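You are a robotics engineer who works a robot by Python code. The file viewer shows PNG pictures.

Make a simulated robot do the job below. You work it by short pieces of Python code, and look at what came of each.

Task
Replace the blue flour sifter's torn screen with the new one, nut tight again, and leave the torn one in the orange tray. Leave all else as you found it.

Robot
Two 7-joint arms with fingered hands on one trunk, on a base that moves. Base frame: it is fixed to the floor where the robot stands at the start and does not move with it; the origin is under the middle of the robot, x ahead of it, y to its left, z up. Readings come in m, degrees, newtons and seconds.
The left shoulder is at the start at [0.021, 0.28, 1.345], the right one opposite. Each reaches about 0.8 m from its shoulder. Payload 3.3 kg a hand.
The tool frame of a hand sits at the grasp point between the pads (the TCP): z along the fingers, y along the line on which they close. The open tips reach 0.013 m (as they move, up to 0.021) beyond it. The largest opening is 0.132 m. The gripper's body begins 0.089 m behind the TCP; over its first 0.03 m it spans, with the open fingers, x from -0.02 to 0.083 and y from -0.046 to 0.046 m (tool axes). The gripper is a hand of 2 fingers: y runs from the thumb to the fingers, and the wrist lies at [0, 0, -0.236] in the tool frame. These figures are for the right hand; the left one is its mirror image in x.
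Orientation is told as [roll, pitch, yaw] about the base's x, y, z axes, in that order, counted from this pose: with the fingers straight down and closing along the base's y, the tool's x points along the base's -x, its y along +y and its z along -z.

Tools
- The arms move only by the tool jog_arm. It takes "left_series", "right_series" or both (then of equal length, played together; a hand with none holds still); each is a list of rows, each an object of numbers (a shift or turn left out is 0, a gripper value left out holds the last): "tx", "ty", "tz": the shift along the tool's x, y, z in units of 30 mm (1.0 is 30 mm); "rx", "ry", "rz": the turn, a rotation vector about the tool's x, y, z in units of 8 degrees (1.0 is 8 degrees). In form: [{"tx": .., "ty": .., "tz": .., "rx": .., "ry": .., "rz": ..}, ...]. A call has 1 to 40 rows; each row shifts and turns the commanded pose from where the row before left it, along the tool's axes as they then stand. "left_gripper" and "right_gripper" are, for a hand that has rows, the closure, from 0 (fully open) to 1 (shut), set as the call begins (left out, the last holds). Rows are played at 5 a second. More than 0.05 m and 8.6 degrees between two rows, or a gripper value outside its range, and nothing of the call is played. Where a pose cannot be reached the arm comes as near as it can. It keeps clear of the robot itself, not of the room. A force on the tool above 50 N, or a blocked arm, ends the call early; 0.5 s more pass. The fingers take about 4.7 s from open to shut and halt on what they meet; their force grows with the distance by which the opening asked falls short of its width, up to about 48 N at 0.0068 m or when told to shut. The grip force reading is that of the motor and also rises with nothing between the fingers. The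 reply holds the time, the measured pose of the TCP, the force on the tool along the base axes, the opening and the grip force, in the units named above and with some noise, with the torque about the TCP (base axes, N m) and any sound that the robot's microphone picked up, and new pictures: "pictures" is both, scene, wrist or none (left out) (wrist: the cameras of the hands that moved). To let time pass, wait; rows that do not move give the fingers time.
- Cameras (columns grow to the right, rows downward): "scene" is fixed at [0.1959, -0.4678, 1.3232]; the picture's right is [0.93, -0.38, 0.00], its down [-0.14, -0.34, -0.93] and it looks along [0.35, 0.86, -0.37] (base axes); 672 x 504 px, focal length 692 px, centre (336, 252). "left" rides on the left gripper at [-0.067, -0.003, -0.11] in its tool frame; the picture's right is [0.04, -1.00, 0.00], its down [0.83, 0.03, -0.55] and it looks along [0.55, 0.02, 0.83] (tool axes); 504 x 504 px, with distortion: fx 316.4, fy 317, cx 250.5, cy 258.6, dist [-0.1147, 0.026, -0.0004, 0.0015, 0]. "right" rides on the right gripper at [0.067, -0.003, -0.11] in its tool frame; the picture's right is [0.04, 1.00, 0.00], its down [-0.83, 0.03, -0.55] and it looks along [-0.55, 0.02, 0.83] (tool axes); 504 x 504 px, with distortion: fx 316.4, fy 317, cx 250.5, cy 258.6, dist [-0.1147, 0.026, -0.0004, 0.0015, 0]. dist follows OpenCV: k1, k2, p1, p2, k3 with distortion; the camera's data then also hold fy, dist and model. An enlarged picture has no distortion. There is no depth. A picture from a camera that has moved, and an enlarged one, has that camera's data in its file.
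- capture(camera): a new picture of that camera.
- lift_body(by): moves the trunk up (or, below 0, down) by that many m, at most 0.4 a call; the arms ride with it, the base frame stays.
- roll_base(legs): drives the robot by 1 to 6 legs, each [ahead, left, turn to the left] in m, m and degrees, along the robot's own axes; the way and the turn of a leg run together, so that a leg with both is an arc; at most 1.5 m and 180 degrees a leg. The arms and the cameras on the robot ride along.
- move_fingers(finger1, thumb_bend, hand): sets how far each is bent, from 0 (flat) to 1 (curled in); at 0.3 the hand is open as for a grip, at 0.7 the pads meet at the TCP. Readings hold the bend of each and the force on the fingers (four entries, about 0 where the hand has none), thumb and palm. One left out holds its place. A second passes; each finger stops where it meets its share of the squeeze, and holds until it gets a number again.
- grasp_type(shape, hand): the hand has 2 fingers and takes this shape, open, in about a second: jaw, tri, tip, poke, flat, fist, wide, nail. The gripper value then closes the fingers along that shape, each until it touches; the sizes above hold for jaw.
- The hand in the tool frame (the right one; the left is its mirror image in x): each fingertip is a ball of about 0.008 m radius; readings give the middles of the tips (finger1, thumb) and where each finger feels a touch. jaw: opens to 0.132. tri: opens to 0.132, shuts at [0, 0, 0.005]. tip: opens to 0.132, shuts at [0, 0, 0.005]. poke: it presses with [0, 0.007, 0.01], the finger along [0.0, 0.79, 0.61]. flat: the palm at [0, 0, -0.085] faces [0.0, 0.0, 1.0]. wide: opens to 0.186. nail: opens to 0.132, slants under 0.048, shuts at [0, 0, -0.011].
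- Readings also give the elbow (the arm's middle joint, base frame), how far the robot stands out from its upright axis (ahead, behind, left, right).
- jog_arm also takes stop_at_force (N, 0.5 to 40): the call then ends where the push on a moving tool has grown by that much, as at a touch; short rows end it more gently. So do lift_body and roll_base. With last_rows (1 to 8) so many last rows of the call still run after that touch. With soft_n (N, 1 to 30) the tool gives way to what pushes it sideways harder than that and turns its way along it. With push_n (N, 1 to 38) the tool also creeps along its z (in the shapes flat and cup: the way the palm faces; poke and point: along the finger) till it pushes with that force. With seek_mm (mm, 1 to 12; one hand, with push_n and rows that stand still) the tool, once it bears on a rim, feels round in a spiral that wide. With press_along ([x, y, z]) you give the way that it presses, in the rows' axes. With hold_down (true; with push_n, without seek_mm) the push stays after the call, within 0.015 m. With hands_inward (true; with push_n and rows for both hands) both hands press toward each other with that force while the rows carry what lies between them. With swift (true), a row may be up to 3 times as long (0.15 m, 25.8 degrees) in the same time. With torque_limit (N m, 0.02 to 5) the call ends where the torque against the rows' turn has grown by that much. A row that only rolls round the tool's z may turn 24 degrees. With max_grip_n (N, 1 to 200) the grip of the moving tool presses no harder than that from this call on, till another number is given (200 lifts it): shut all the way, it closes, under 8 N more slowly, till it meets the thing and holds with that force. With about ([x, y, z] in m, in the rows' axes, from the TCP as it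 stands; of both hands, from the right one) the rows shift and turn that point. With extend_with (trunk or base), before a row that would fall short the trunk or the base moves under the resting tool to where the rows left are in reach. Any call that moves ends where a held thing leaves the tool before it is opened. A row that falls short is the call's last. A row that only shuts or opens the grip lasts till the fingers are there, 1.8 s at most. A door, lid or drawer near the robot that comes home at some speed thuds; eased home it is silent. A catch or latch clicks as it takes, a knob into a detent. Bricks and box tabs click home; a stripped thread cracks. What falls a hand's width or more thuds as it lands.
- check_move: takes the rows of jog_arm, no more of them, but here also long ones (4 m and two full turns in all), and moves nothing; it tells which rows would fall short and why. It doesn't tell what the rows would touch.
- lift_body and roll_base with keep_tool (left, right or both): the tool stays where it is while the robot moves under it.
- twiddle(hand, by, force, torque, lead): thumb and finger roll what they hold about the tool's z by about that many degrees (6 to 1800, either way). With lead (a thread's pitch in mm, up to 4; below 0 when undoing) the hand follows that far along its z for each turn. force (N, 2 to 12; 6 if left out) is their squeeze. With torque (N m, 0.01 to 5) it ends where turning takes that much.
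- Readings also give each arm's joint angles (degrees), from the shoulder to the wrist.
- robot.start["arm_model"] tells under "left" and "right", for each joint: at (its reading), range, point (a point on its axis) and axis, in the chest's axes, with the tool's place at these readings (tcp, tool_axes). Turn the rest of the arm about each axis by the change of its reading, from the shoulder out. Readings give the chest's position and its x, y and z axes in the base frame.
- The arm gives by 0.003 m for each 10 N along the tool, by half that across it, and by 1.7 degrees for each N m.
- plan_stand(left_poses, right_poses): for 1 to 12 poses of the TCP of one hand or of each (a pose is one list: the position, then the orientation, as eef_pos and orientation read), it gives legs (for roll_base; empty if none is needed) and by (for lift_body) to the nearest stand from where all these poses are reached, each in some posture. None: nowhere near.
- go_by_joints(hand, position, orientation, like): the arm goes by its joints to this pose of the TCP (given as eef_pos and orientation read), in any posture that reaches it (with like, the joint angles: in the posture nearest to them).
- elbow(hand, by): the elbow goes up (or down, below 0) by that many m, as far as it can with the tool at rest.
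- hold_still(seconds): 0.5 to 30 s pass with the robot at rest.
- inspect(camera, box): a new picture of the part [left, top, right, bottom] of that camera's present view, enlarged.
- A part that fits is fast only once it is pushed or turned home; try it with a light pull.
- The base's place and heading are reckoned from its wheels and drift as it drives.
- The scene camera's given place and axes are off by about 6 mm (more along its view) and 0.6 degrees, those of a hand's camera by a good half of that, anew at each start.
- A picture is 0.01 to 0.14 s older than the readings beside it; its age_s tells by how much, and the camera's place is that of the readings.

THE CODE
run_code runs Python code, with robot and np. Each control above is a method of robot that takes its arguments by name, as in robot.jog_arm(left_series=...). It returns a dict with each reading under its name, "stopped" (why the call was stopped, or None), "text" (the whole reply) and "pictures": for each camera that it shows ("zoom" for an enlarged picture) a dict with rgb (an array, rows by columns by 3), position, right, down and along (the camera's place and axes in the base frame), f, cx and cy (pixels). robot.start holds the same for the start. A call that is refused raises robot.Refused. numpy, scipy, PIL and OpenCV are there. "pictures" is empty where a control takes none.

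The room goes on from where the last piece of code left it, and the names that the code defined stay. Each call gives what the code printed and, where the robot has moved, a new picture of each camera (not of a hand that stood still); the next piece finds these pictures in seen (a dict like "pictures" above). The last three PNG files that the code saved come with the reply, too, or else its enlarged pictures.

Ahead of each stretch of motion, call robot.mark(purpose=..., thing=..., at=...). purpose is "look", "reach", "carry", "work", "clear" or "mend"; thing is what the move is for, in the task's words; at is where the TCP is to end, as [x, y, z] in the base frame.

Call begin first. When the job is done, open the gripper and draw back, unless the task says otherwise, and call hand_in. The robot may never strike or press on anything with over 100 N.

Request:
begin()

```text
The code runs in /workdir/runs/start0.
t: 0.0
left_eef_pos: [0.3992, 0.409, 1.0856]
left_orientation: [0.1, 0.1, 0.0]
left_force: [-0.9, 1.0, -0.6]
left_wrist_torque: [0.0, 0.0, 0.0]
left_gripper_width: 0.1318
left_gripper_force: 0.1
left_shape: jaw
left_bend: [0.3, 0.3]
left_finger forces: [0.0, 0.0, 0.0, 0.1, 0.0, 0.1]
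left_fingertips: [[0.0004, 0.0745, 0.0045], [0.0006, -0.0756, 0.005]]
left_joint angles: [111.8, 51.8, -112.7, 92.6, -83.9, 12.8, -141.1]
left_elbow: [0.2103, 0.4925, 1.4111]
right_eef_pos: [0.3458, -0.0166, 1.18]
right_orientation: [0.0, 0.1, 0.0]
right_force: [0.6, 0.1, 0.0]
right_wrist_torque: [-0.01, 0.04, 0.0]
right_gripper_width: 0.1318
right_gripper_force: 0.2
right_shape: jaw
right_bend: [0.3, 0.3]
right_finger forces: [0.0, 0.1, 0.0, 0.0, 0.0, 0.0]
right_fingertips: [[0.0002, 0.0741, 0.0047], [-0.0001, -0.0745, 0.0057]]
right_joint angles: [130.8, -8.3, -111.4, 88.2, -62.9, 40.8, 98.8]
right_elbow: [0.244, -0.213, 1.521]
trunk travel left (down, up): [-0.626, 0.134]
robot x, y, heading: [0.0024, 0.0004, 0.3]
stands out: [0.491, 0.28, 0.568, 0.337]
chest position: [0.0057, 0.0026, 1.345]
chest axes: [[1.0, 0.0, -0.0068], [0.0, 1.0, -0.002], [0.0068, 0.002, 1.0]]
at 0 s; pictures: scene, right, left
```

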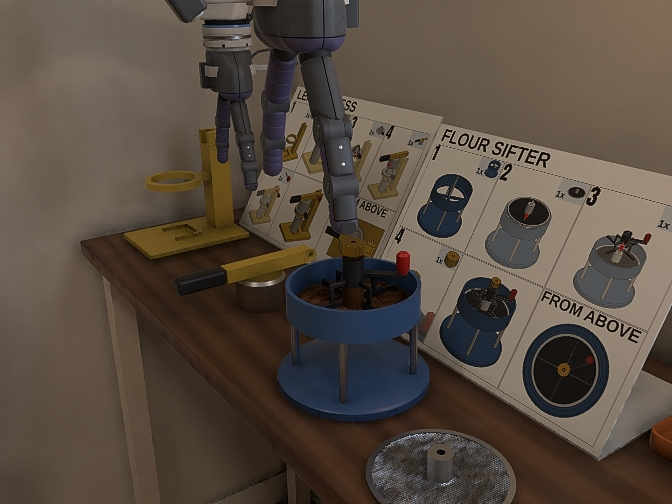

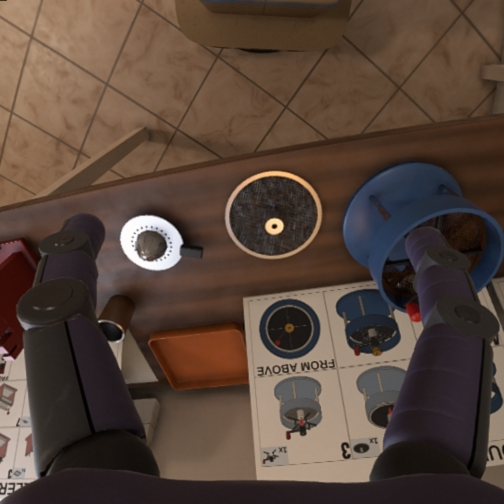

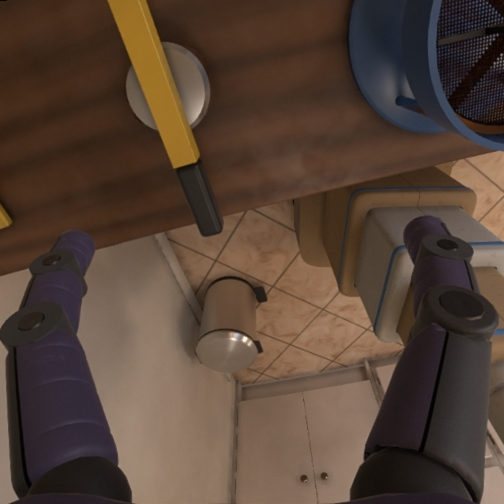

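```python
from PIL import Image
print(robot.start.keys())
for k,v in robot.start['pictures'].items():
    print(k,{a:b for a,b in v.items() if a!='rgb'})
print(robot.start['arm_model'])
def zoom(cam,box,name):
    r=robot.inspect(camera=cam,box=box)
    p=r['pictures']['zoom']
    Image.fromarray(p['rgb']).save(name)
    return p
z1=zoom('scene',[400,110,672,460],'z1.png')
z2=zoom('scene',[265,220,445,430],'z2.png')
z3=zoom('scene',[350,400,530,504],'z3.png')
print({a:b for a,b in z1.items() if a!='rgb'},z1['rgb'].shape)
```

```text
dict_keys(['stopped', 'text', 't', 'left_eef_pos', 'left_orientation', 'left_force', 'left_wrist_torque', 'left_gripper_width', 'left_gripper_force', 'left_shape', 'left_bend', 'left_finger forces', 'left_fingertips', 'left_joint angles', 'left_elbow', 'right_eef_pos', 'right_orientation', 'right_force', 'right_wrist_torque', 'right_gripper_width', 'right_gripper_force', 'right_shape', 'right_bend', 'right_finger forces', 'right_fingertips', 'right_joint angles', 'right_elbow', 'trunk travel left (down, up)', 'robot x, y, heading', 'stands out', 'chest position', 'chest axes', 'pictures', 'arm_model'])
scene {'position': array([ 0.1959, -0.4678,  1.3232]), 'right': array([ 0.9253, -0.3792,  0.    ]), 'down': array([-0.1398, -0.3411, -0.9296]), 'along': array([ 0.3525,  0.8602, -0.3686]), 'f': 692.4, 'cx': 336.0, 'cy': 252.0, 'age_s': 0.049}
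right {'position': array([ 0.2785, -0.0184,  1.2908]), 'right': array([-0.0419,  0.9992, -0.0014]), 'down': array([0.8325, 0.0356, 0.5527]), 'along': array([ 0.5523,  0.022 , -0.8334]), 'f': 316.4, 'cx': 250.5, 'cy': 258.6, 'fy': 317.0, 'dist': array([-0.1147,  0.026 , -0.0004,  0.0015,  0.    ]), 'model': 'radial', 'age_s': 0.053}
left {'position': array([0.4676, 0.405 , 1.1988]), 'right': array([-0.0406, -0.9992, -0.001 ]), 'down': array([-0.8322,  0.0333,  0.5533]), 'along': array([-0.5529,  0.0233, -0.833 ]), 'f': 316.4, 'cx': 250.5, 'cy': 258.6, 'fy': 317.0, 'dist': array([-0.1147,  0.026 , -0.0004,  0.0015,  0.    ]), 'model': 'radial', 'age_s': 0.047}
{'left': {'at': [111.8, 51.77, -112.74, 92.62, -83.87, 12.77, -141.08], 'range': [[-66.0, 170.0], [-23.0, 147.0], [-147.0, 147.0], [2.0, 144.0], [-84.0, 84.0], [-115.0, 115.0], [-172.0, 172.0]], 'point': [[0.0151, 0.2115, 0.0014], [0.0151, 0.2775, 0.0015], [0.0652, 0.3461, 0.0219], [0.2053, 0.49, 0.067], [0.3789, 0.3915, 0.054], [0.3893, 0.4039, -0.0149], [0.3899, 0.4041, -0.0699]], 'axis': [[0.0, -1.0, -0.002], [-0.3747, -0.0018, 0.9271], [-0.5737, -0.7851, -0.2334], [0.0641, 0.2411, -0.9684], [-0.6105, -0.7581, -0.2292], [-0.7781, 0.6282, -0.0054], [-0.0095, -0.0031, 1.0]], 'slides': [False, False, False, False, False, False, False], 'tcp': [0.3916, 0.4046, -0.2513], 'tool_axes': [[-1.0, -0.0001, -0.0095], [-0.0002, 1.0, 0.0031], [0.0095, 0.0031, -1.0]]}, 'right': {'at': [130.77, -8.33, -111.39, 88.22, -62.92, 40.76, 98.81], 'range': [[-66.0, 170.0], [-23.0, 147.0], [-147.0, 147.0], [2.0, 144.0], [-84.0, 84.0], [-115.0, 115.0], [-172.0, 172.0]], 'point': [[0.0151, -0.2168, 0.0005], [0.0151, -0.2829, 0.0004], [0.0804, -0.2703, 0.0571], [0.2365, -0.215, 0.1792], [0.2893, -0.0283, 0.1302], [0.3355, -0.0211, 0.077], [0.336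, -0.021, 0.022]], 'axis': [[0.0, -1.0, -0.002], [0.6557, 0.0015, -0.755], [0.747, 0.1437, 0.6491], [-0.6505, 0.3596, 0.669], [0.7424, 0.1149, 0.66], [-0.1533, 0.9882, 0.0004], [0.0094, 0.0018, -1.0]], 'slides': [False, False, False, False, False, False, False], 'tcp': [0.3377, -0.0207, -0.1593], 'tool_axes': [[-1.0, -0.0001, -0.0094], [-0.0001, 1.0, 0.0018], [0.0094, 0.0018, -1.0]]}}
{'position': array([ 0.1959, -0.4678,  1.3232]), 'right': array([ 0.9253, -0.3792,  0.    ]), 'down': array([-0.1398, -0.3411, -0.9296]), 'along': array([ 0.3525,  0.8602, -0.3686]), 'f': 997.0, 'cx': 188.2, 'cy': 204.5, 'age_s': 0.049} (504, 672, 3)
at 0 s; pictures: z1.png, z2.png, z3.png
```

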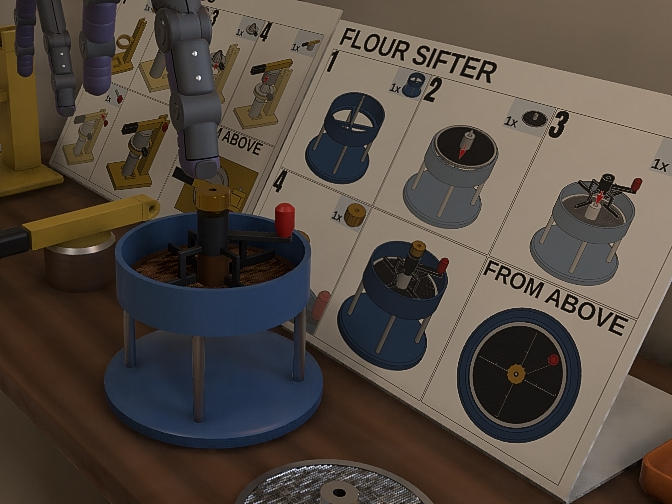

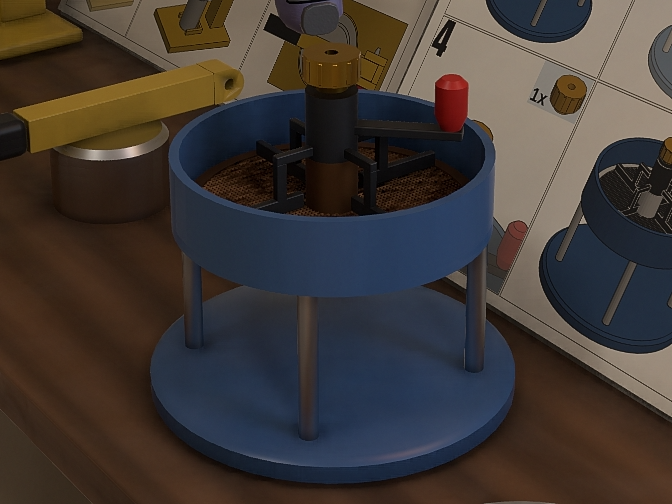

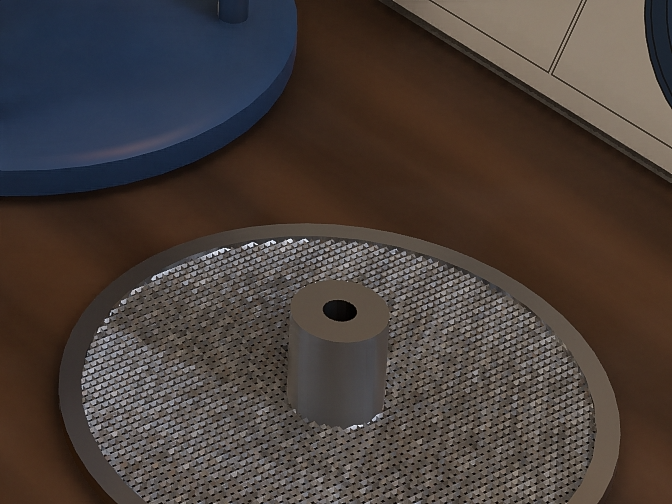

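```python
z1=zoom('scene',[410,150,580,280],'z1.png')
z2=zoom('scene',[560,200,672,320],'z2.png')
z3=zoom('scene',[300,228,420,318],'z3.png')
```

```text
at 0 s; pictures: z1.png, z2.png, z3.png
```

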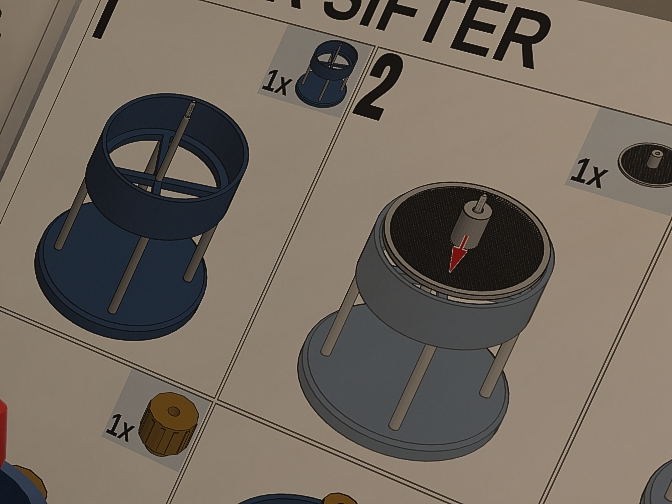

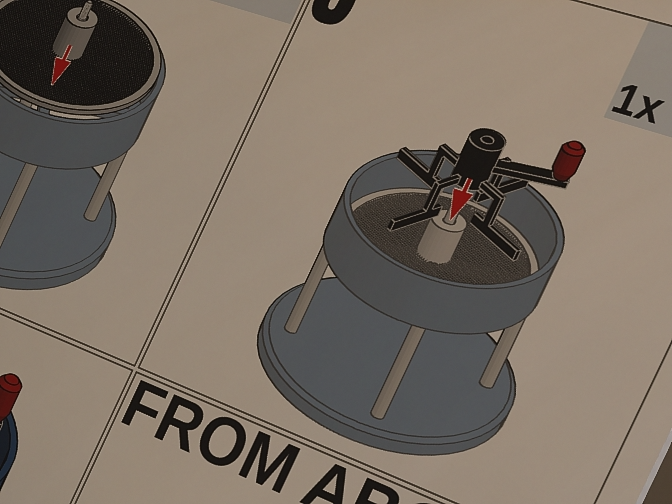

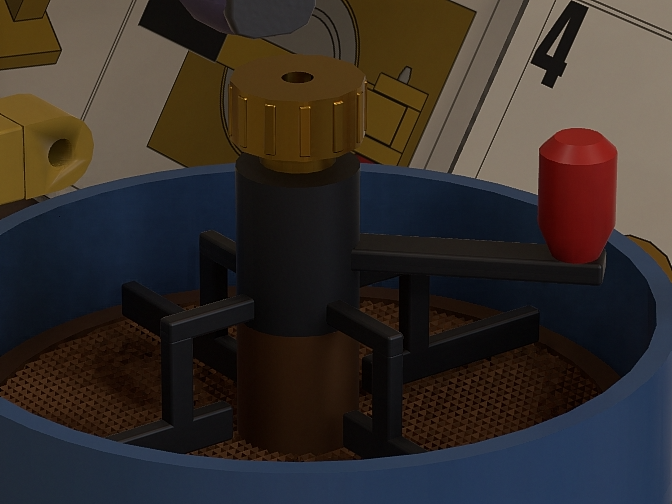

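```python
r1=zoom('right',[334,160,504,330],'r1.png')
r2=zoom('right',[110,160,340,400],'r2.png')
l1=zoom('left',[334,0,504,170],'l1.png')
```

```text
at 0 s; pictures: r1.png, r2.png, l1.png
```

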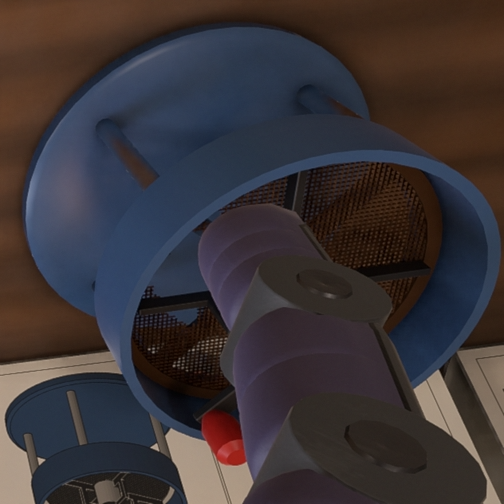

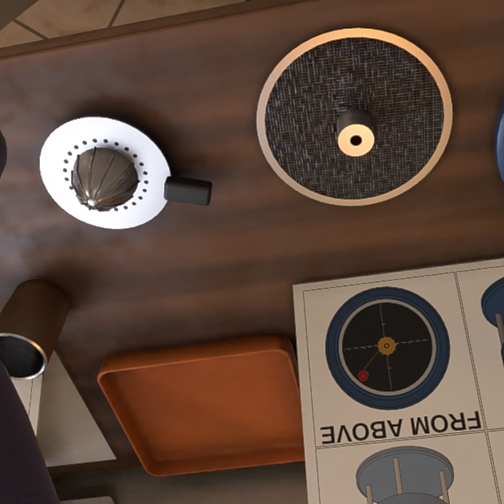

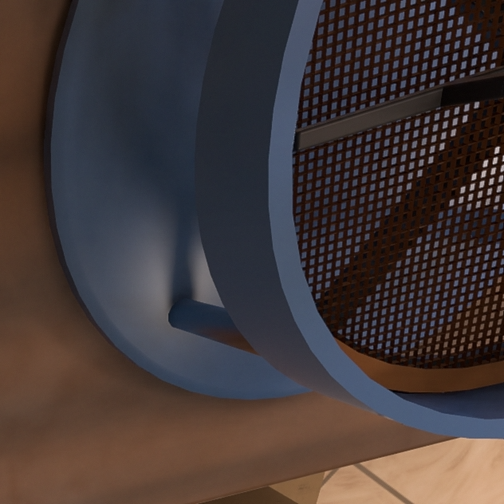

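```python
import cv2
from scipy.spatial.transform import Rotation as Rot
from scipy.optimize import least_squares
def ray(p,u,v):
    if 'dist' in p and p.get('dist') is not None:
        K=np.array([[p['f'],0,p['cx']],[0,p.get('fy',p['f']),p['cy']],[0,0,1]])
        x,y=cv2.undistortPoints(np.array([[[u,v]]],float),K,np.array(p['dist'],float))[0,0]
    else:
        x=(u-p['cx'])/p['f'];y=(v-p['cy'])/p.get('fy',p['f'])
    d=p['along']+x*p['right']+y*p['down']
    return np.array(p['position']),d/np.linalg.norm(d)
def proj(p,X):
    X=np.atleast_2d(X)-p['position']
    z=X@p['along'];x=X@p['right']/z;y=X@p['down']/z
    if 'dist' in p and p.get('dist') is not None:
        k1,k2,p1,p2,k3=p['dist'];r2=x*x+y*y;s=1+k1*r2+k2*r2**2+k3*r2**3
        x,y=x*s+2*p1*x*y+p2*(r2+2*x*x),y*s+p1*(r2+2*y*y)+2*p2*x*y
    return np.c_[p['cx']+p['f']*x,p['cy']+p.get('fy',p['f'])*y]
def tri(*rs):
    A=np.zeros((3,3));b=np.zeros(3)
    for o,d in rs:
        M=np.eye(3)-np.outer(d,d);A+=M;b+=M@o
    X=np.linalg.solve(A,b)
    return X,[float(np.linalg.norm(np.cross(X-o,d))) for o,d in rs]
def onz(p,u,v,z):
    o,d=ray(p,u,v);return o+d*(z-o[2])/d[2]
np.set_printoptions(precision=4,suppress=True)
S0=robot.start['pictures']
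sN=zoom('scene',[350,400,530,504],'a.png')
sS=zoom('scene',[265,220,445,430],'a.png')
sM=z3
R1=r1;R2=r2;L1=l1
print('hub',tri(ray(sN,340,310),ray(R2,356,140)))
print('knob',tri(ray(sM,578,136),ray(R1,231,452)))
print('manual nut',tri(ray(S0['scene'],564,369),ray(R2,386.5,346)))
print('manual corner',tri(ray(S0['scene'],598,457),ray(R2,293,285)))
import os;os.remove('a.png')
```

```text
hub (array([0.5043, 0.0246, 0.8752]), [0.008196651234899778, 0.008196651234899845])
knob (array([0.5452, 0.1955, 1.0212]), [0.008392912043955258, 0.008392912043955624])
manual nut (array([0.6873, 0.0652, 0.9046]), [0.008476303904777988, 0.008476303904777698])
manual corner (array([ 0.6714, -0.0175,  0.8477]), [0.009018001073940057, 0.009018001073940228])
at 0 s; pictures: 011_zoom.png, 012_zoom.png
```

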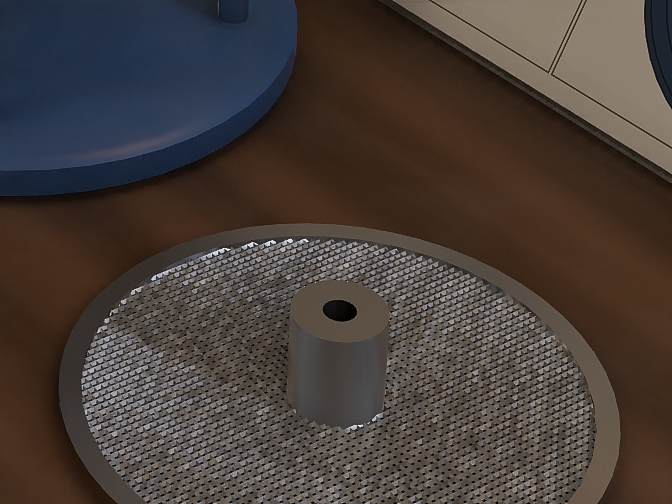

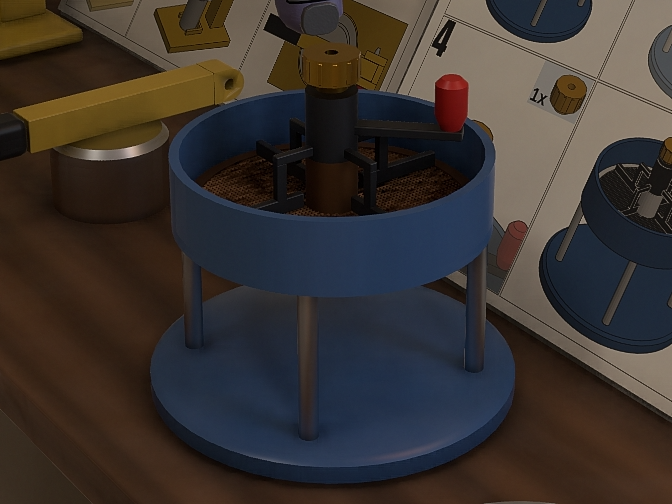

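```python
def ortho(p,z,xr=(0.2,1.0),yr=(-0.5,0.8),res=0.0015):
    xs=np.arange(xr[1],xr[0],-res);ys=np.arange(yr[1],yr[0],-res)
    X,Y=np.meshgrid(xs,ys,indexing='ij')
    P=np.c_[X.ravel(),Y.ravel(),np.full(X.size,z)]
    uv=proj(p,P)
    d=(P-p['position']);c=d@p['along']/np.linalg.norm(d,axis=1)
    uv[c<0.55]=-10
    im=cv2.remap(p['rgb'],uv[:,0].reshape(X.shape).astype('f4'),uv[:,1].reshape(X.shape).astype('f4'),cv2.INTER_LINEAR)
    im=np.ascontiguousarray(im)
    for x in np.arange(np.ceil(xr[0]*10)/10,xr[1],0.1):
        r=int((xr[1]-x)/res);cv2.line(im,(0,r),(im.shape[1],r),(0,160,0),1);cv2.putText(im,'%.1f'%x,(0,r),0,0.4,(255,255,0))
    for y in np.arange(np.ceil(yr[0]*10)/10,yr[1],0.1):
        c=int((yr[1]-y)/res);cv2.line(im,(c,0),(c,im.shape[0]),(0,160,0),1);cv2.putText(im,'%.1f'%y,(c,12),0,0.4,(255,255,0))
    return im
Image.fromarray(np.vstack([ortho(S0['right'],0.845),ortho(S0['left'],0.845)])).save('o1.png')
Image.fromarray(ortho(S0['scene'],0.845)).save('o2.png')
sF=zoom('scene',[190,90,390,240],'sf.png')
```

```text
at 0 s; pictures: o1.png, o2.png, sf.png
```

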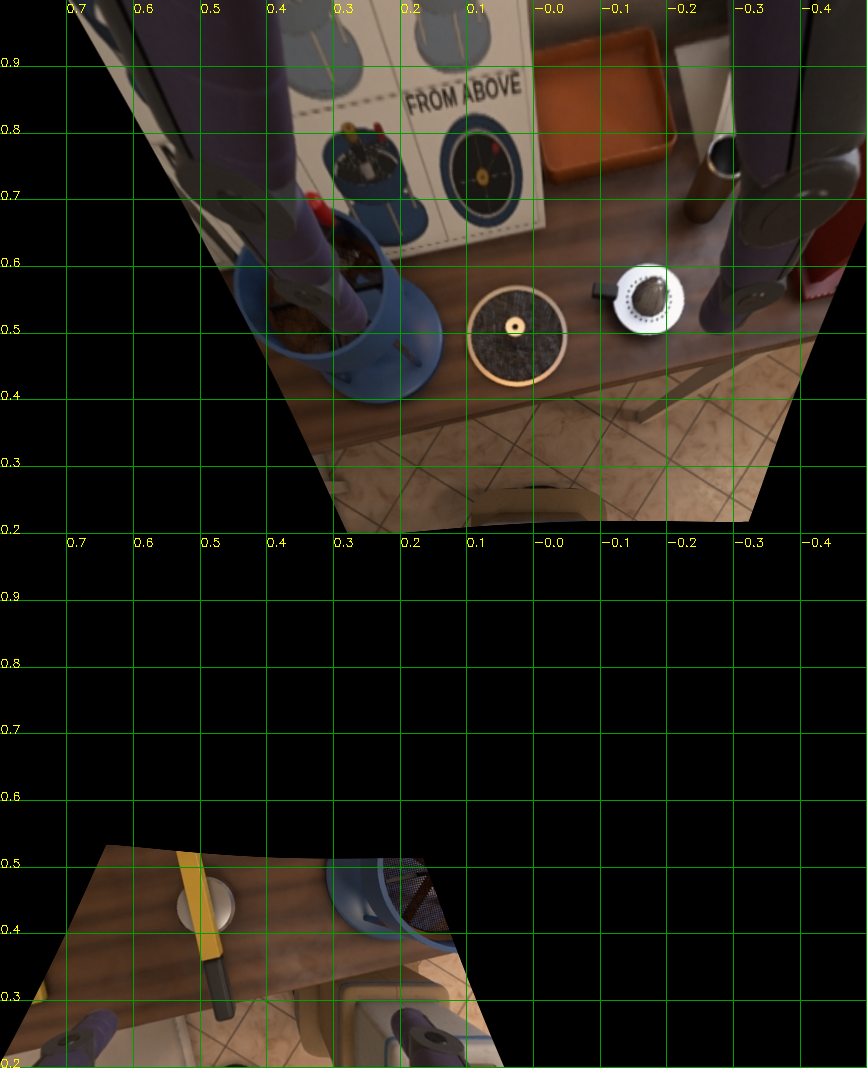

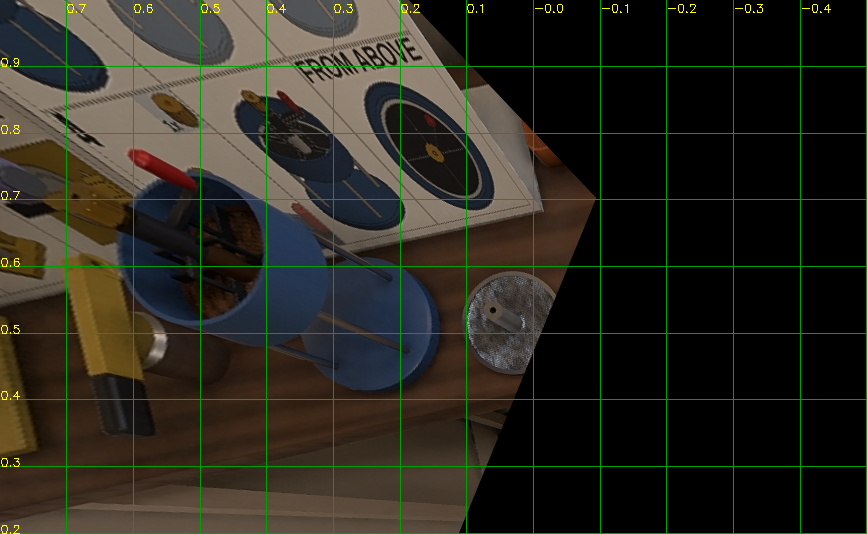

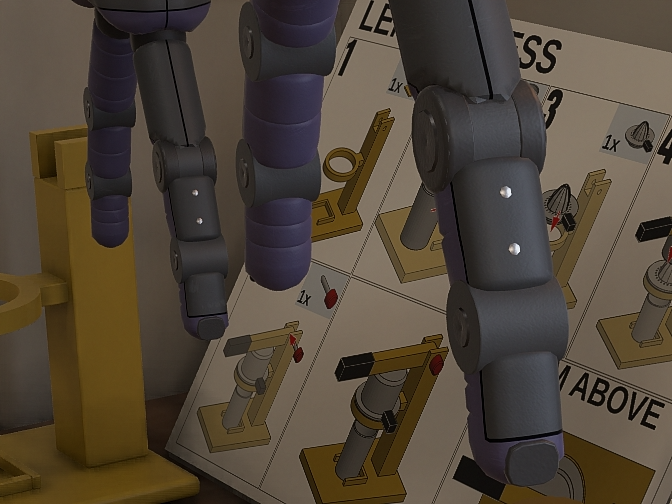

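```python
R0=np.diag([-1.,1,-1])
def Rof(o): return Rot.from_euler('xyz',o,degrees=True).as_matrix()@R0
def tips(st,h):
    return np.array(st[h+'_eef_pos'])+np.array(st[h+'_fingertips'])@Rof(st[h+'_orientation']).T
st=robot.start
def drawballs(p,Xs,r=0.008):
    im=p['rgb'].copy()
    for X in Xs:
        u=proj(p,X)[0];d=(X-p['position'])@p['along']
        cv2.circle(im,(int(u[0]),int(u[1])),int(p['f']*r/d),(0,255,0),1)
        print(u,p['f']*r/d)
    return im
Image.fromarray(drawballs(sF,np.vstack([tips(st,'left'),tips(st,'right')]))).save('a.png')
ims=[]
for h in ['right','left']:
    row=[]
    for box in ([30,190,130,290],[380,190,480,290]):
        p=robot.inspect(camera=h,box=box)['pictures']['zoom']
        row.append(drawballs(p,tips(st,h)))
    ims.append(np.hstack(row))
Image.fromarray(np.vstack(ims)).save('b.png')
```

```text
[ 79.5286 240.3421] 19.00912883664185
[172.4385 336.3691] 21.891522324295956
[238.127  283.7753] 33.28366065500242
[468.7328 484.8034] 43.10023849972566
[1821.7619  284.8766] 83.96378605357947
[249.7435 224.2031] 85.40037332324383
[178.5597 285.0397] 84.17122111476922
[-1397.3424   224.2162] 85.611357516532
[277.0952 287.0992] 82.2418633027033
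[1834.5981  230.9219] 83.91740675502847
[-1369.9232   287.2678] 82.44504430189824
[191.4276 230.9517] 84.1247272347649
at 0 s; pictures: a.png, b.png
```

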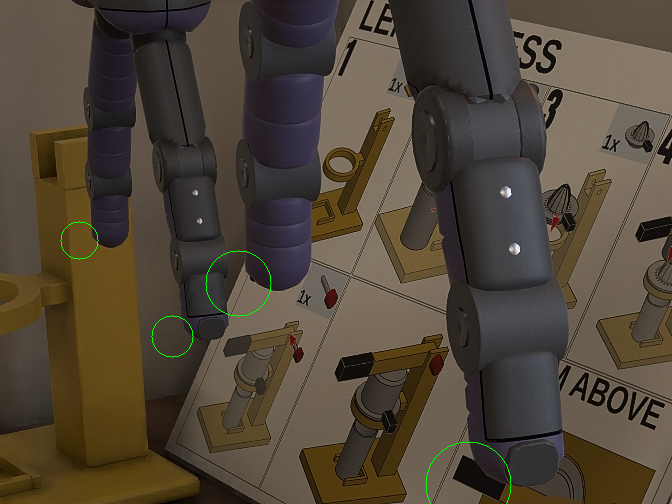

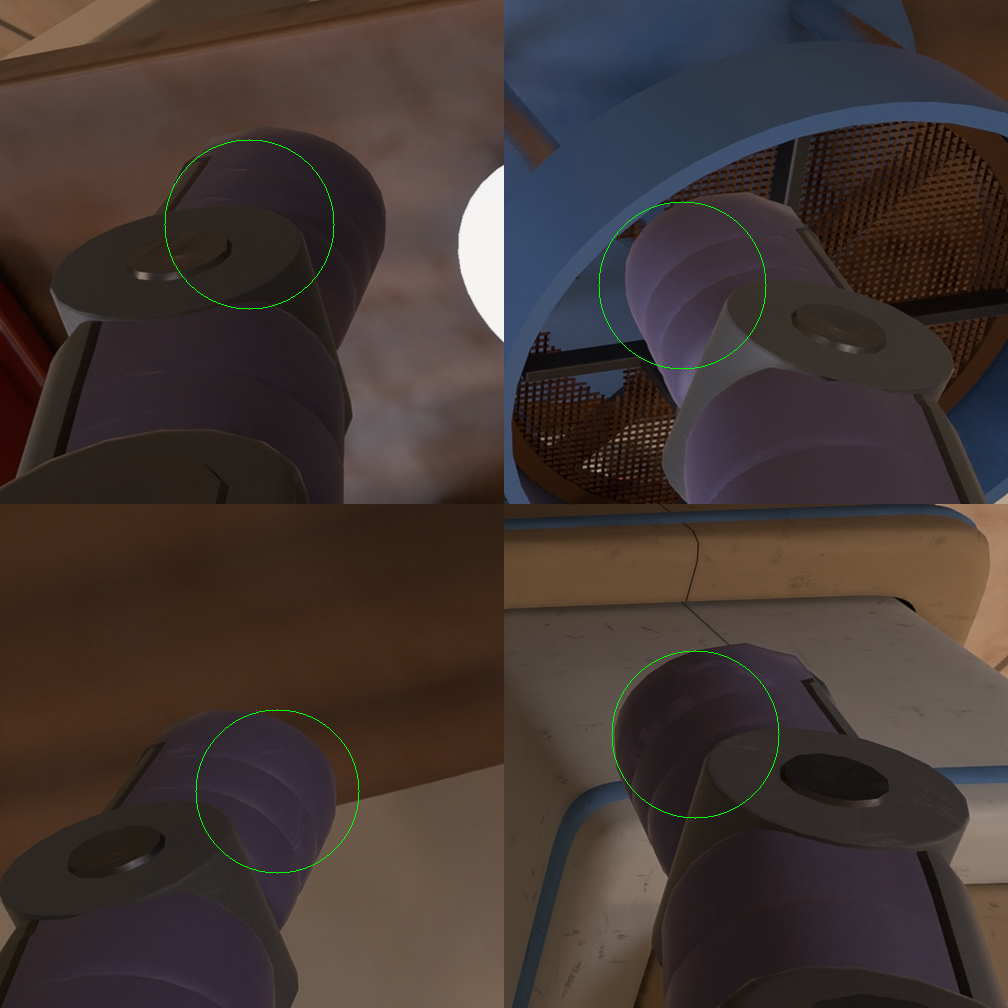

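```python
for i in range(3):
    for h in ['left','right']:
        r=robot.capture(camera=h);p=r['pictures'][h]
        print(h,p['position'],p['along'],p['right'])
print(r.keys());print(r['text'])
L=[[0.49,0.225,1.03,0,0,0],[0.49,0.225,1.12,0,0,0],[0.42,0.38,0.86,0,0,0]]
for yaw in [0,30,60]:
    Rr=[[0.49,0.225,0.97,0,0,yaw],[0.49,0.225,1.09,0,0,yaw],[0.5,0.025,0.865,0,0,yaw],[0.81,-0.09,0.87,0,0,yaw]]
    try: print(yaw,robot.plan_stand(left_poses=L,right_poses=Rr)['text'])
    except Exception as e: print(e)
```

```text
left [0.4676 0.405  1.1988] [-0.5529  0.0233 -0.833 ] [-0.0406 -0.9992 -0.001 ]
right [ 0.2785 -0.0184  1.2908] [ 0.5523  0.022  -0.8334] [-0.0419  0.9992 -0.0014]
left [0.4676 0.405  1.1988] [-0.5529  0.0233 -0.833 ] [-0.0406 -0.9992 -0.001 ]
right [ 0.2785 -0.0184  1.2908] [ 0.5523  0.022  -0.8334] [-0.0419  0.9992 -0.0014]
left [0.4676 0.405  1.1988] [-0.5529  0.0233 -0.833 ] [-0.0406 -0.9992 -0.001 ]
right [ 0.2785 -0.0184  1.2908] [ 0.5523  0.022  -0.8334] [-0.0419  0.9992 -0.0014]
dict_keys(['stopped', 'text', 'taken', 'pictures'])
taken
0 legs: None
by: None
30 legs: None
by: None
60 legs: None
by: None
at 0 s; pictures: scene
```

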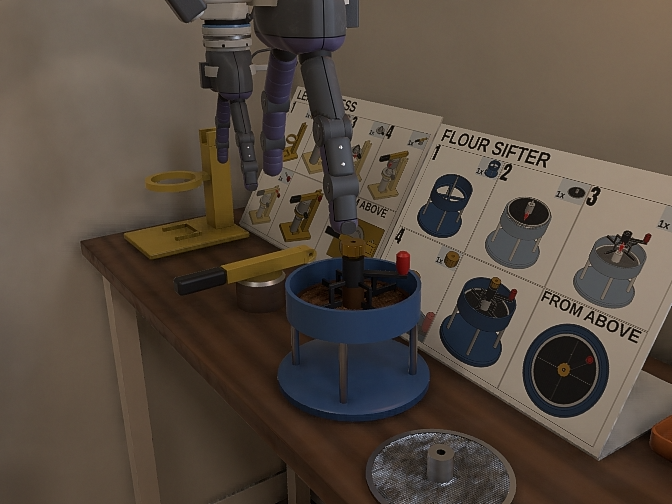

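```python
def ps(L=None,Rr=None):
    kw={}
    if L: kw['left_poses']=L
    if Rr: kw['right_poses']=Rr
    try: return robot.plan_stand(**kw)['text'].replace('\n',' ')
    except Exception as e: return str(e)
print('L',ps(L))
print('L+new',ps(L+[[0.5,0.025,0.865,0,0,0]]))
for yaw in [0,45]:
    Rr=[[0.49,0.225,0.97,0,0,yaw],[0.49,0.225,1.09,0,0,yaw],[0.5,0.025,0.865,0,0,yaw]]
    print('R',ps(None,Rr));print('LR',ps(L,Rr))
    print('tray',ps(None,[[0.80,-0.09,0.875,0,0,yaw]]))
    print('tray+new',ps(None,[[0.80,-0.09,0.875,0,0,yaw],[0.5,0.025,0.865,0,0,yaw]]))
    print('R+tray',ps(None,Rr+[[0.80,-0.09,0.875,0,0,yaw]]))
for pit in [-20,-35,-50]:
    print('tray tilt',pit,ps(None,[[0.80,-0.09,0.875,0,pit,0]]))
    Rr=[[0.49,0.225,0.97,0,pit,45],[0.49,0.225,1.09,0,pit,45],[0.5,0.025,0.865,0,pit,45]]
    print('  R',ps(None,Rr));print('  R+tray',ps(None,Rr+[[0.80,-0.09,0.875,0,pit,10]]))
    print('  LR+tray',ps(L,Rr+[[0.80,-0.09,0.875,0,pit,10]]))
```

```text
L legs: [[0.075, 0.0, 0.0]] by: 0.0
L+new legs: [[0.15, -0.075, 0.0]] by: 0.0
R legs: [[0.15, 0.225, 0.0]] by: 0.0
LR legs: None by: None
tray legs: [[0.225, 0.075, 0.0], [0.0, 0.0, 30.0]] by: -0.1
tray+new legs: [[0.225, 0.075, 0.0], [0.0, 0.0, 30.0]] by: -0.1
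R+tray legs: [[0.225, 0.075, 0.0], [0.0, 0.0, 30.0]] by: -0.1
R legs: [[0.15, 0.225, 0.0]] by: 0.0
LR legs: None by: None
tray legs: [[0.225, 0.075, 0.0], [0.0, 0.0, 30.0]] by: -0.1
tray+new legs: [[0.225, 0.075, 0.0], [0.0, 0.0, 30.0]] by: -0.1
R+tray legs: [[0.225, 0.075, 0.0], [0.0, 0.0, 30.0]] by: -0.1
tray tilt -20 legs: [[0.225, 0.075, 0.0], [0.0, 0.0, 15.0]] by: -0.1
  R legs: [[0.15, 0.15, 0.0]] by: 0.0
  R+tray legs: [[0.15, 0.075, 0.0], [0.0, 0.0, 30.0]] by: -0.1
  LR+tray legs: [[0.15, 0.075, 0.0], [0.0, 0.0, 15.0]] by: -0.1
tray tilt -35 legs: [[0.225, 0.075, 0.0]] by: -0.2
  R legs: [[0.075, 0.15, 0.0]] by: 0.0
  R+tray legs: [[0.075, 0.0, 0.0], [0.0, 0.0, 30.0]] by: -0.2
  LR+tray legs: [[0.15, 0.075, 0.0], [0.0, 0.0, 15.0]] by: -0.1
tray tilt -50 legs: [[0.225, 0.075, 0.0]] by: -0.1
  R legs: [[0.075, 0.075, 0.0]] by: -0.1
  R+tray legs: [[0.15, 0.075, 0.0], [0.0, 0.0, 15.0]] by: -0.1
  LR+tray legs: [[0.15, 0.075, 0.0], [0.0, 0.0, 15.0]] by: -0.1
at 0 s; pictures: scene
```

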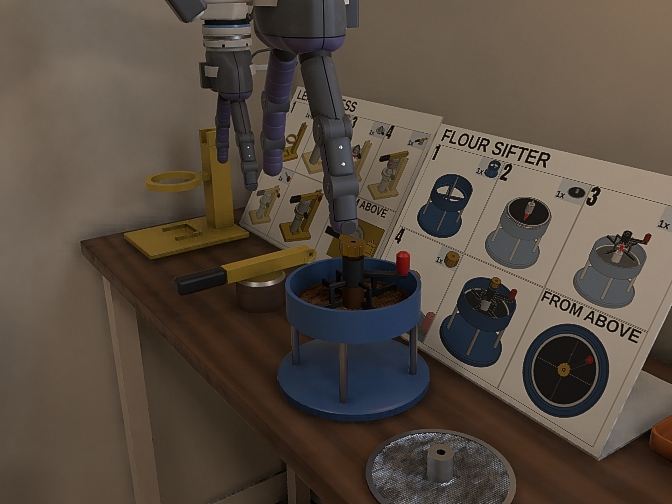

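```python
lB=zoom('left',[270,150,504,384],'a.png')
rB=zoom('right',[130,0,400,180],'b.png')
sB=zoom('scene',[60,220,400,504],'c.png')
```

```text
at 0 s; pictures: a.png, b.png, c.png
```

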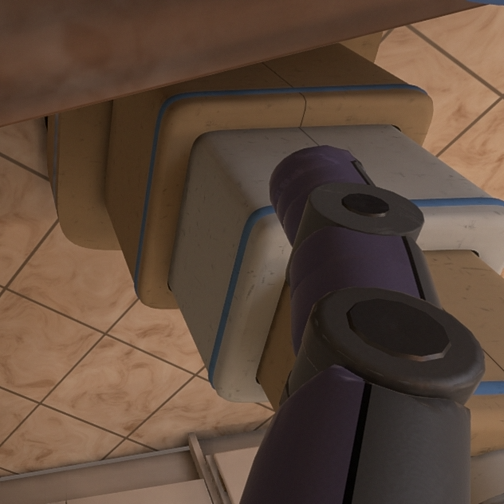

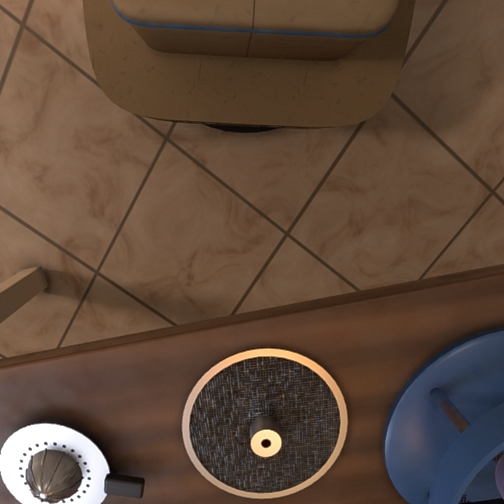

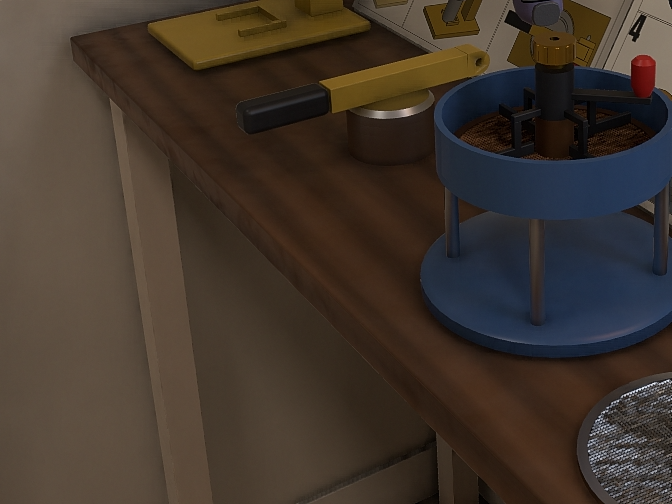

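```python
def ony(p,u,v,y):
    o,d=ray(p,u,v);return o+d*(y-o[1])/d[1]
print('seam lower col',tri(ray(lB,302,87),ray(rB,251,31)))
print('seam',ony(lB,302,87,0),ony(lB,303,126,0),'white trim',ony(lB,400,202,0),ony(lB,500,386,0))
print('leg foot',onz(rB,47,290,0),onz(rB,42,267,0))
for z in [0.15,0.25,0.3]: print('base front',onz(rB,245,124,z),onz(rB,90,70,z),onz(rB,405,70,z))
print('table edge',onz(rB,0,368,0.845),onz(rB,500,272,0.845),onz(S0['left'],0,274,0.845),onz(S0['left'],480,150,0.845))
AM=robot.start['arm_model']
def fk(h,q):
    m=AM[h];T=np.eye(4);pts=[]
    for i in range(7):
        a=np.array(m['axis'][i]);a/=np.linalg.norm(a);p=np.array(m['point'][i])
        pts.append((T@np.r_[p,1])[:3])
        Ri=Rot.from_rotvec(a*np.radians(q[i]-m['at'][i])).as_matrix()
        Ti=np.eye(4);Ti[:3,:3]=Ri;Ti[:3,3]=p-Ri@p
        T=T@Ti
    return (T@np.r_[m['tcp'],1])[:3],T[:3,:3]@np.array(m['tool_axes']).T,pts
def ik(h,P,Rm,chest,Rc,q0,w=1e-4):
    Pl=Rc.T@(np.array(P)-chest);Rl=Rc.T@Rm
    rg=np.array(AM[h]['range']);q0=np.clip(q0,rg[:,0]+0.01,rg[:,1]-0.01)
    def f(q):
        p,r,_=fk(h,q)
        return np.r_[p-Pl,0.2*Rot.from_matrix(r@Rl.T).as_rotvec(),w*np.radians(q-q0)]
    s=least_squares(f,q0,bounds=(rg[:,0],rg[:,1]),max_nfev=60)
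    return s.x,np.linalg.norm(s.fun[:6])
for h in ['left','right']:
    p,r,pts=fk(h,st[h+'_joint angles']);print(np.array(st['chest position'])+np.array(st['chest axes']).T@p,st[h+'_eef_pos'])
    q=np.array(st[h+'_joint angles'])
    for e in [2,20,40,60,90]:
        q[3]=e;p,r,pts=fk(h,q);print(e,np.linalg.norm(pts[5]-pts[1]))
```

```text
seam lower col (array([0.1752, 0.0038, 0.4684]), [0.005065946078697236, 0.0050659460786972735])
seam [0.1785 0.     0.4646] [0.1384 0.     0.4904] white trim [0.1475 0.     0.6879] [0.0826 0.     0.8598]
leg foot [ 0.5796 -0.4166  0.    ] [ 0.5305 -0.4209  0.    ]
base front [0.2522 0.0133 0.15  ] [ 0.1892 -0.2493  0.15  ] [0.1673 0.2749 0.15  ]
base front [0.2545 0.0105 0.25  ] [ 0.1971 -0.229   0.25  ] [0.1771 0.2492 0.25  ]
base front [0.2556 0.0091 0.3   ] [ 0.201  -0.2189  0.3   ] [0.1819 0.2363 0.3   ]
table edge [ 0.4485 -0.2052  0.845 ] [0.3542 0.1978 0.845 ] [0.22   0.7925 0.845 ] [0.3725 0.1439 0.845 ]
[0.3955 0.4067 1.0904] [0.3992, 0.409, 1.0856]
2 0.5025625782852953
20 0.5041327783581434
40 0.4920338006757055
60 0.46578576264400534
90 0.402097882953202
[ 0.3425 -0.0184  1.1837] [0.3458, -0.0166, 1.18]
2 0.5262813834892177
20 0.5273749467425317
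40 0.5137919212514429
60 0.4850791006259274
90 0.415896083113398
at 0 s; pictures: none, as the robot has not moved
```

```python
from scipy.ndimage import map_coordinates,gaussian_filter
rT=robot.inspect(camera='right',box=[30,190,130,290])['pictures']['zoom']
rF=robot.inspect(camera='right',box=[380,190,480,290])['pictures']['zoom']
lF=robot.inspect(camera='left',box=[30,190,130,290])['pictures']['zoom']
lT=robot.inspect(camera='left',box=[380,190,480,290])['pictures']['zoom']
rN=zoom('right',[215,155,335,275],'a.png')
rY=zoom('right',[135,290,265,420],'b.png')
rM=zoom('right',[235,280,425,470],'c.png')
sMan=robot.inspect(camera='scene',box=[400,110,672,460])['pictures']['zoom']
```

```text
at 0 s; pictures: a.png, b.png, c.png
```

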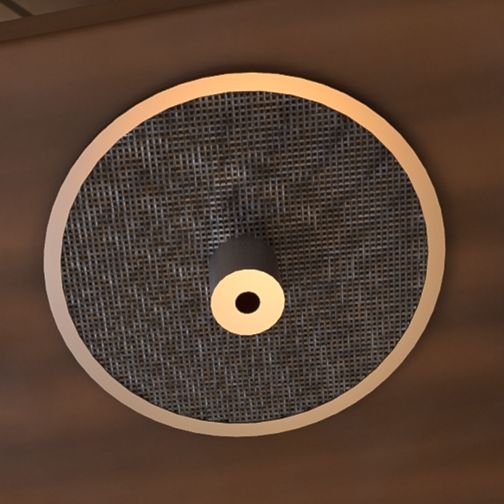

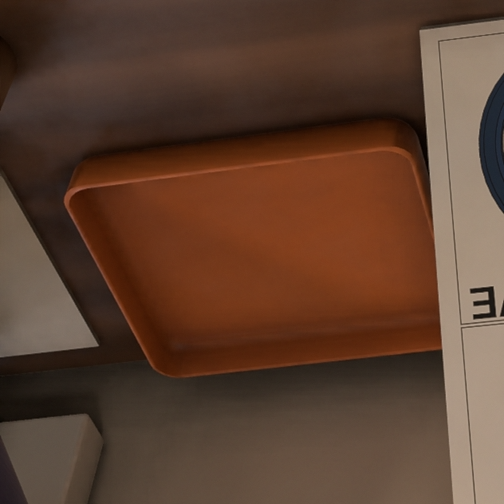

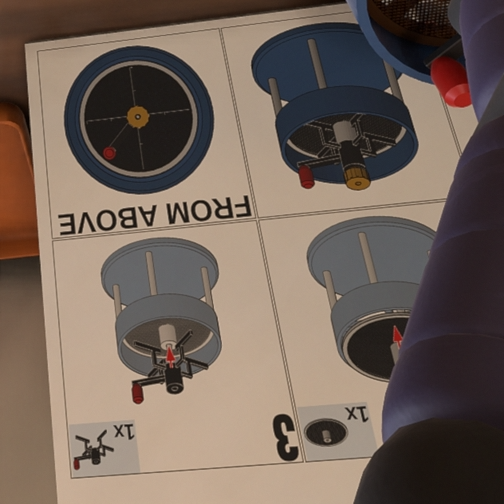

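```python
CAL={c:np.zeros(6) for c in ['scene','left','right']}
def cor(p,c,d=None):
    d=CAL[c] if d is None else d
    B=np.c_[p['right'],p['down'],p['along']]
    q=dict(p);q['position']=p['position']+B@d[:3]
    B2=B@Rot.from_rotvec(d[3:]).as_matrix()
    q['right'],q['down'],q['along']=B2.T
    return q
def circ(c,r,n=360,a0=0,a1=360):
    a=np.radians(np.linspace(a0,a1,n));return np.c_[c[0]+r*np.cos(a),c[1]+r*np.sin(a),np.full(n,c[2])]
def cres(p,c,r,uv):
    U=proj(p,circ(c,r,361));uv=np.array(uv,float)
    M=(U[1:]+U[:-1])/2;T=U[1:]-U[:-1];N=np.c_[T[:,1],-T[:,0]];N/=np.linalg.norm(N,axis=1)[:,None]
    i=np.argmin(((uv[:,None]-M[None])**2).sum(2),1)
    return ((uv-M[i])*N[i]).sum(1)
TL,TR=tips(st,'left'),tips(st,'right')
known=[('scene',sF,TL[0],(110,229),5),('scene',sF,TL[1],(205,319),5),('scene',sF,TR[0],(277,258),5),('scene',sF,TR[1],(513,445),6),
 ('right',rT,TR[1],(300,213),10),('right',rF,TR[0],(206,278),10),('left',lF,TL[0],(254,290),15),('left',lT,TL[1],(195,225),15)]
pairs=[[('scene',sMan,a),('right',rM,b)] for a,b in [((516,374),(137.5,117)),((553,359.5),(109,153)),((486,254),(257.5,218.5)),((421,400),(220,29)),((418,246),(358,183)),((559,488),(38,50)),((553,106),(303,461))]]
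pairs.append([('scene',sM,(578,136)),('right',R1,(231,452))])
names=['sx','sy','zrim','rout','rin','zb','rb','nx','ny','nz','nr','hz','hr']
g0=np.array([0.495,0.22,0.99,0.082,0.077,0.853,0.092,0.5,0.02,0.848,0.074,0.875,0.012])
circs=[('scene',sS,'sx sy zrim rout',[(168,157),(496,157),(332,222),(270,93),(400,94)]),
('scene',sS,'sx sy zrim rin',[(180,155),(485,155),(332,215)]),
('scene',sS,'sx sy zb rb',[(150.5,368),(515,368),(332,467),(250,286)]),
('right',R1,'sx sy zrim rout',[(500,255),(370,150),(121,345),(200,213)]),
('right',R1,'sx sy zrim rin',[(487,255),(370,161),(131,340)]),
('right',R1,'sx sy zb rb',[(240,26),(26,215),(368,100)]),
('left',L1,'sx sy zrim rout',[(269,170),(297,10),(480,436),(300,325)]),
('left',L1,'sx sy zrim rin',[(293,170),(320,10)]),
('left',L1,'sx sy zb rb',[(50,150),(245,399)]),
('right',rN,'nx ny nz nr',[(44,260),(445,245),(248,72),(240,436.5)]),
('scene',sN,'nx ny nz nr',[(59,385),(620,430),(315,223)]),
('right',rN,'nx ny hz hr',[(211,302),(285,302),(248,269),(247,335)]),
('scene',sN,'nx ny hz hr',[(290,308),(389,314),(336,279),(343,342)])]
def res(x):
    C={c:x[6*i:6*i+6] for i,c in enumerate(CAL)};g=dict(zip(names,x[18:]))
    o=[]
    for c in C:
        s=1 if c=='scene' else 0.55
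        o+=list(C[c][:3]/(0.005*s))+list(C[c][3:]/(np.radians(0.5)*s))
    for c,p,X,uv,s in known:o+=list((proj(cor(p,c,C[c]),X)[0]-uv)/s)
    for pr in pairs:
        qs=[(cor(p,c,C[c]),uv) for c,p,uv in pr]
        X,_=tri(*[ray(q,*uv) for q,uv in qs])
        for q,uv in qs:o+=list((proj(q,X)[0]-uv)/1.0)
    for c,p,k,uv in circs:
        k=[g[n] for n in k.split()];o+=list(cres(cor(p,c,C[c]),k[:3],k[3],uv)/1.5)
    return np.array(o)
s=least_squares(res,np.r_[np.zeros(18),g0],x_scale=0.01,loss='soft_l1')
for i,c in enumerate(CAL):CAL[c]=s.x[6*i:6*i+6];print(c,CAL[c][:3],np.degrees(CAL[c][3:]))
G=dict(zip(names,s.x[18:]));sd=np.sqrt(np.diag(np.linalg.inv(s.jac.T@s.jac)))
for n,e in zip(names,sd[18:]):print(n,round(G[n],4),round(e,4))
print(np.round(s.fun,1))
```

```text
scene [-0.0047  0.0081  0.0032] [ 0.165  -0.5351  0.1816]
left [ 0.0006 -0.      0.0032] [-0.0211 -0.0291  0.0434]
right [-0.0026  0.0013 -0.0015] [-0.0521 -0.4162  0.0508]
sx 0.4875 0.001
sy 0.2214 0.0011
zrim 0.9825 0.0012
rout 0.0797 0.0004
rin 0.0748 0.0004
zb 0.8617 0.0017
rb 0.0942 0.0005
nx 0.4948 0.0012
ny 0.0193 0.0012
nz 0.8545 0.002
nr 0.0742 0.0004
hz 0.8804 0.0017
hr 0.0131 0.0002
[-0.9  1.6  0.6  0.3 -1.1  0.4  0.2 -0.   1.2 -0.1 -0.1  0.2 -1.   0.5
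 -0.5 -0.2 -1.5  0.2  0.2 -0.1  0.1  0.5  0.1 -0.3  0.4  0.4 -0.1 -0.1
  0.5 -0.8 -0.1 -0.3  0.7  0.2  0.2 -0.3  0.  -0.5  0.1 -0.2  0.  -0.3
 -0.1 -0.   0.  -0.1 -0.  -0.1  0.  -0.1  0.5 -0.6  0.  -1.2 -0.1  0.
 -0.   0.1 -0.1  0.1  0.   0.  -1.6  1.1 -0.1  0.8 -1.8 -0.2 -1.   0.1
 -0.  -0.4  0.5  0.4  0.3 -0.   0.2  1.   0.   0.2  0.   0.8  0.4  0.
 -0.6  0.6  0.  -1.1 -0.3  0.2 -0.3  0.5  0.3 -0.4 -0.3 -0.  -0.1  0.2
 -0.6 -0.3  0.8 -0.1 -0.   0.  -0.3 -0.2 -0.2  0.1  0.5 -0.1 -0.1]
at 0 s; pictures: none, as the robot has not moved
```

```python
AX=np.array([G['sx'],G['sy']])
def onaxis(p,u,v,ax=None,off=0):
    ax=AX if ax is None else ax
    o,d=ray(p,u,v);n=np.linalg.norm(d[:2]);t=((ax-o[:2])@d[:2]/n-off)/n
    return o+t*d
q=cor(sM,'scene')
print('nut top hole',onaxis(q,297,77),'hole w',np.linalg.norm(onaxis(q,281,77)-onaxis(q,313,77)))
print('nut w',np.linalg.norm(onaxis(q,229,100)-onaxis(q,367,100)),'top face w',np.linalg.norm(onaxis(q,231,77)-onaxis(q,364,77)))
print('nut top front',onaxis(q,297,101,off=0.0135),'nut bottom front',onaxis(q,297,161,off=0.0135))
print('neck w',np.linalg.norm(onaxis(q,259,163)-onaxis(q,337,163)),'neck bottom',onaxis(q,297,174,off=0.008))
print('rotor w',np.linalg.norm(onaxis(q,236,200)-onaxis(q,360,200)),'top front',onaxis(q,297,187,off=0.013),'bottom',onaxis(q,297,337,off=0.013))
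print('screen hub bottom',onaxis(q,297,455,off=0.013))
K,_=tri(ray(q,578,136),ray(cor(R1,'right'),231,452));print('knob',K,K[:2]-AX,np.degrees(np.arctan2(*(K[:2]-AX)[::-1])))
print('crank top at hub',onaxis(q,358,243))
ZT=0.851
qy=cor(rY,'right')
for z in [0.875,0.885]:
    print(z,[onz(qy,*u,z)[:2] for u in [(60,192),(408,146),(160,379),(440,350)]])
print('tray foot',[onz(qy,*u,ZT)[:2] for u in [(90,156),(395,118)]])
print('table back edge',onz(qy,0,378,ZT),onz(qy,140,366,ZT))
qs=cor(S0['scene'],'scene');qr=cor(S0['right'],'right');ql=cor(S0['left'],'left')
print('manual',[tri(*[ray(cor(p,c),*uv) for c,p,uv in pr])[0] for pr in pairs[:7]])
print('manual corner',onz(qy,419,30,ZT+0.003))
print('press base',[onz(qs,*u,ZT+0.01)[:2] for u in [(124,233),(150,257),(248,232),(222,229)]])
print('press ring',onaxis(qs,173,180,onz(qs,180,233,ZT+0.01)[:2]),'top',onaxis(qs,212,130,onz(qs,220,227,ZT+0.01)[:2]))
print('lever end',tri(ray(qs,178,284),ray(ql,212,232)))
```

```text
nut top hole [0.4866 0.2217 1.033 ] hole w 0.006594050619606472
nut w 0.028492788456802653 top face w 0.027397698846887534
nut top front [0.4813 0.2093 1.0328] nut bottom front [0.4814 0.2093 1.0197]
neck w 0.01621176346861856 neck bottom [0.4835 0.2144 1.0146]
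rotor w 0.025865192568703985 top front [0.4816 0.2098 1.0138] bottom [0.4817 0.2097 0.9801]
screen hub bottom [0.4817 0.2097 0.9528]
knob [0.5321 0.1842 1.0263] [ 0.0447 -0.0372] -39.777065079308834
crank top at hub [0.4984 0.2165 0.9959]
0.875 [array([ 0.7589, -0.2101]), array([ 0.7166, -0.0275]), array([ 0.9224, -0.1739]), array([ 0.8857, -0.0055])]
0.885 [array([ 0.7474, -0.2056]), array([ 0.7061, -0.0273]), array([ 0.907 , -0.1702]), array([ 0.8712, -0.0058])]
tray foot [array([ 0.7571, -0.2004]), array([ 0.7211, -0.0351])]
table back edge [ 0.9632 -0.2853  0.851 ] [ 0.9461 -0.194   0.851 ]
manual [array([0.6691, 0.0568, 0.913 ]), array([0.684 , 0.0369, 0.9331]), array([0.6877, 0.129 , 0.9802]), array([0.6282, 0.1167, 0.8643]), array([0.6683, 0.1935, 0.9648]), array([ 0.6575, -0.0135,  0.8601]), array([0.7463, 0.1396, 1.0948])]
manual corner [ 0.6571 -0.0239  0.854 ]
press base [array([0.2773, 0.8579]), array([0.3064, 0.7105]), array([0.5005, 0.77  ]), array([0.458 , 0.8068])]
press ring [0.374  0.8162 0.967 ] top [0.4552 0.8204 1.0538]
lever end (array([0.3143, 0.4497, 0.9156]), [0.0008939431974022119, 0.0008939431974023049])
at 0 s; pictures: none, as the robot has not moved
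```

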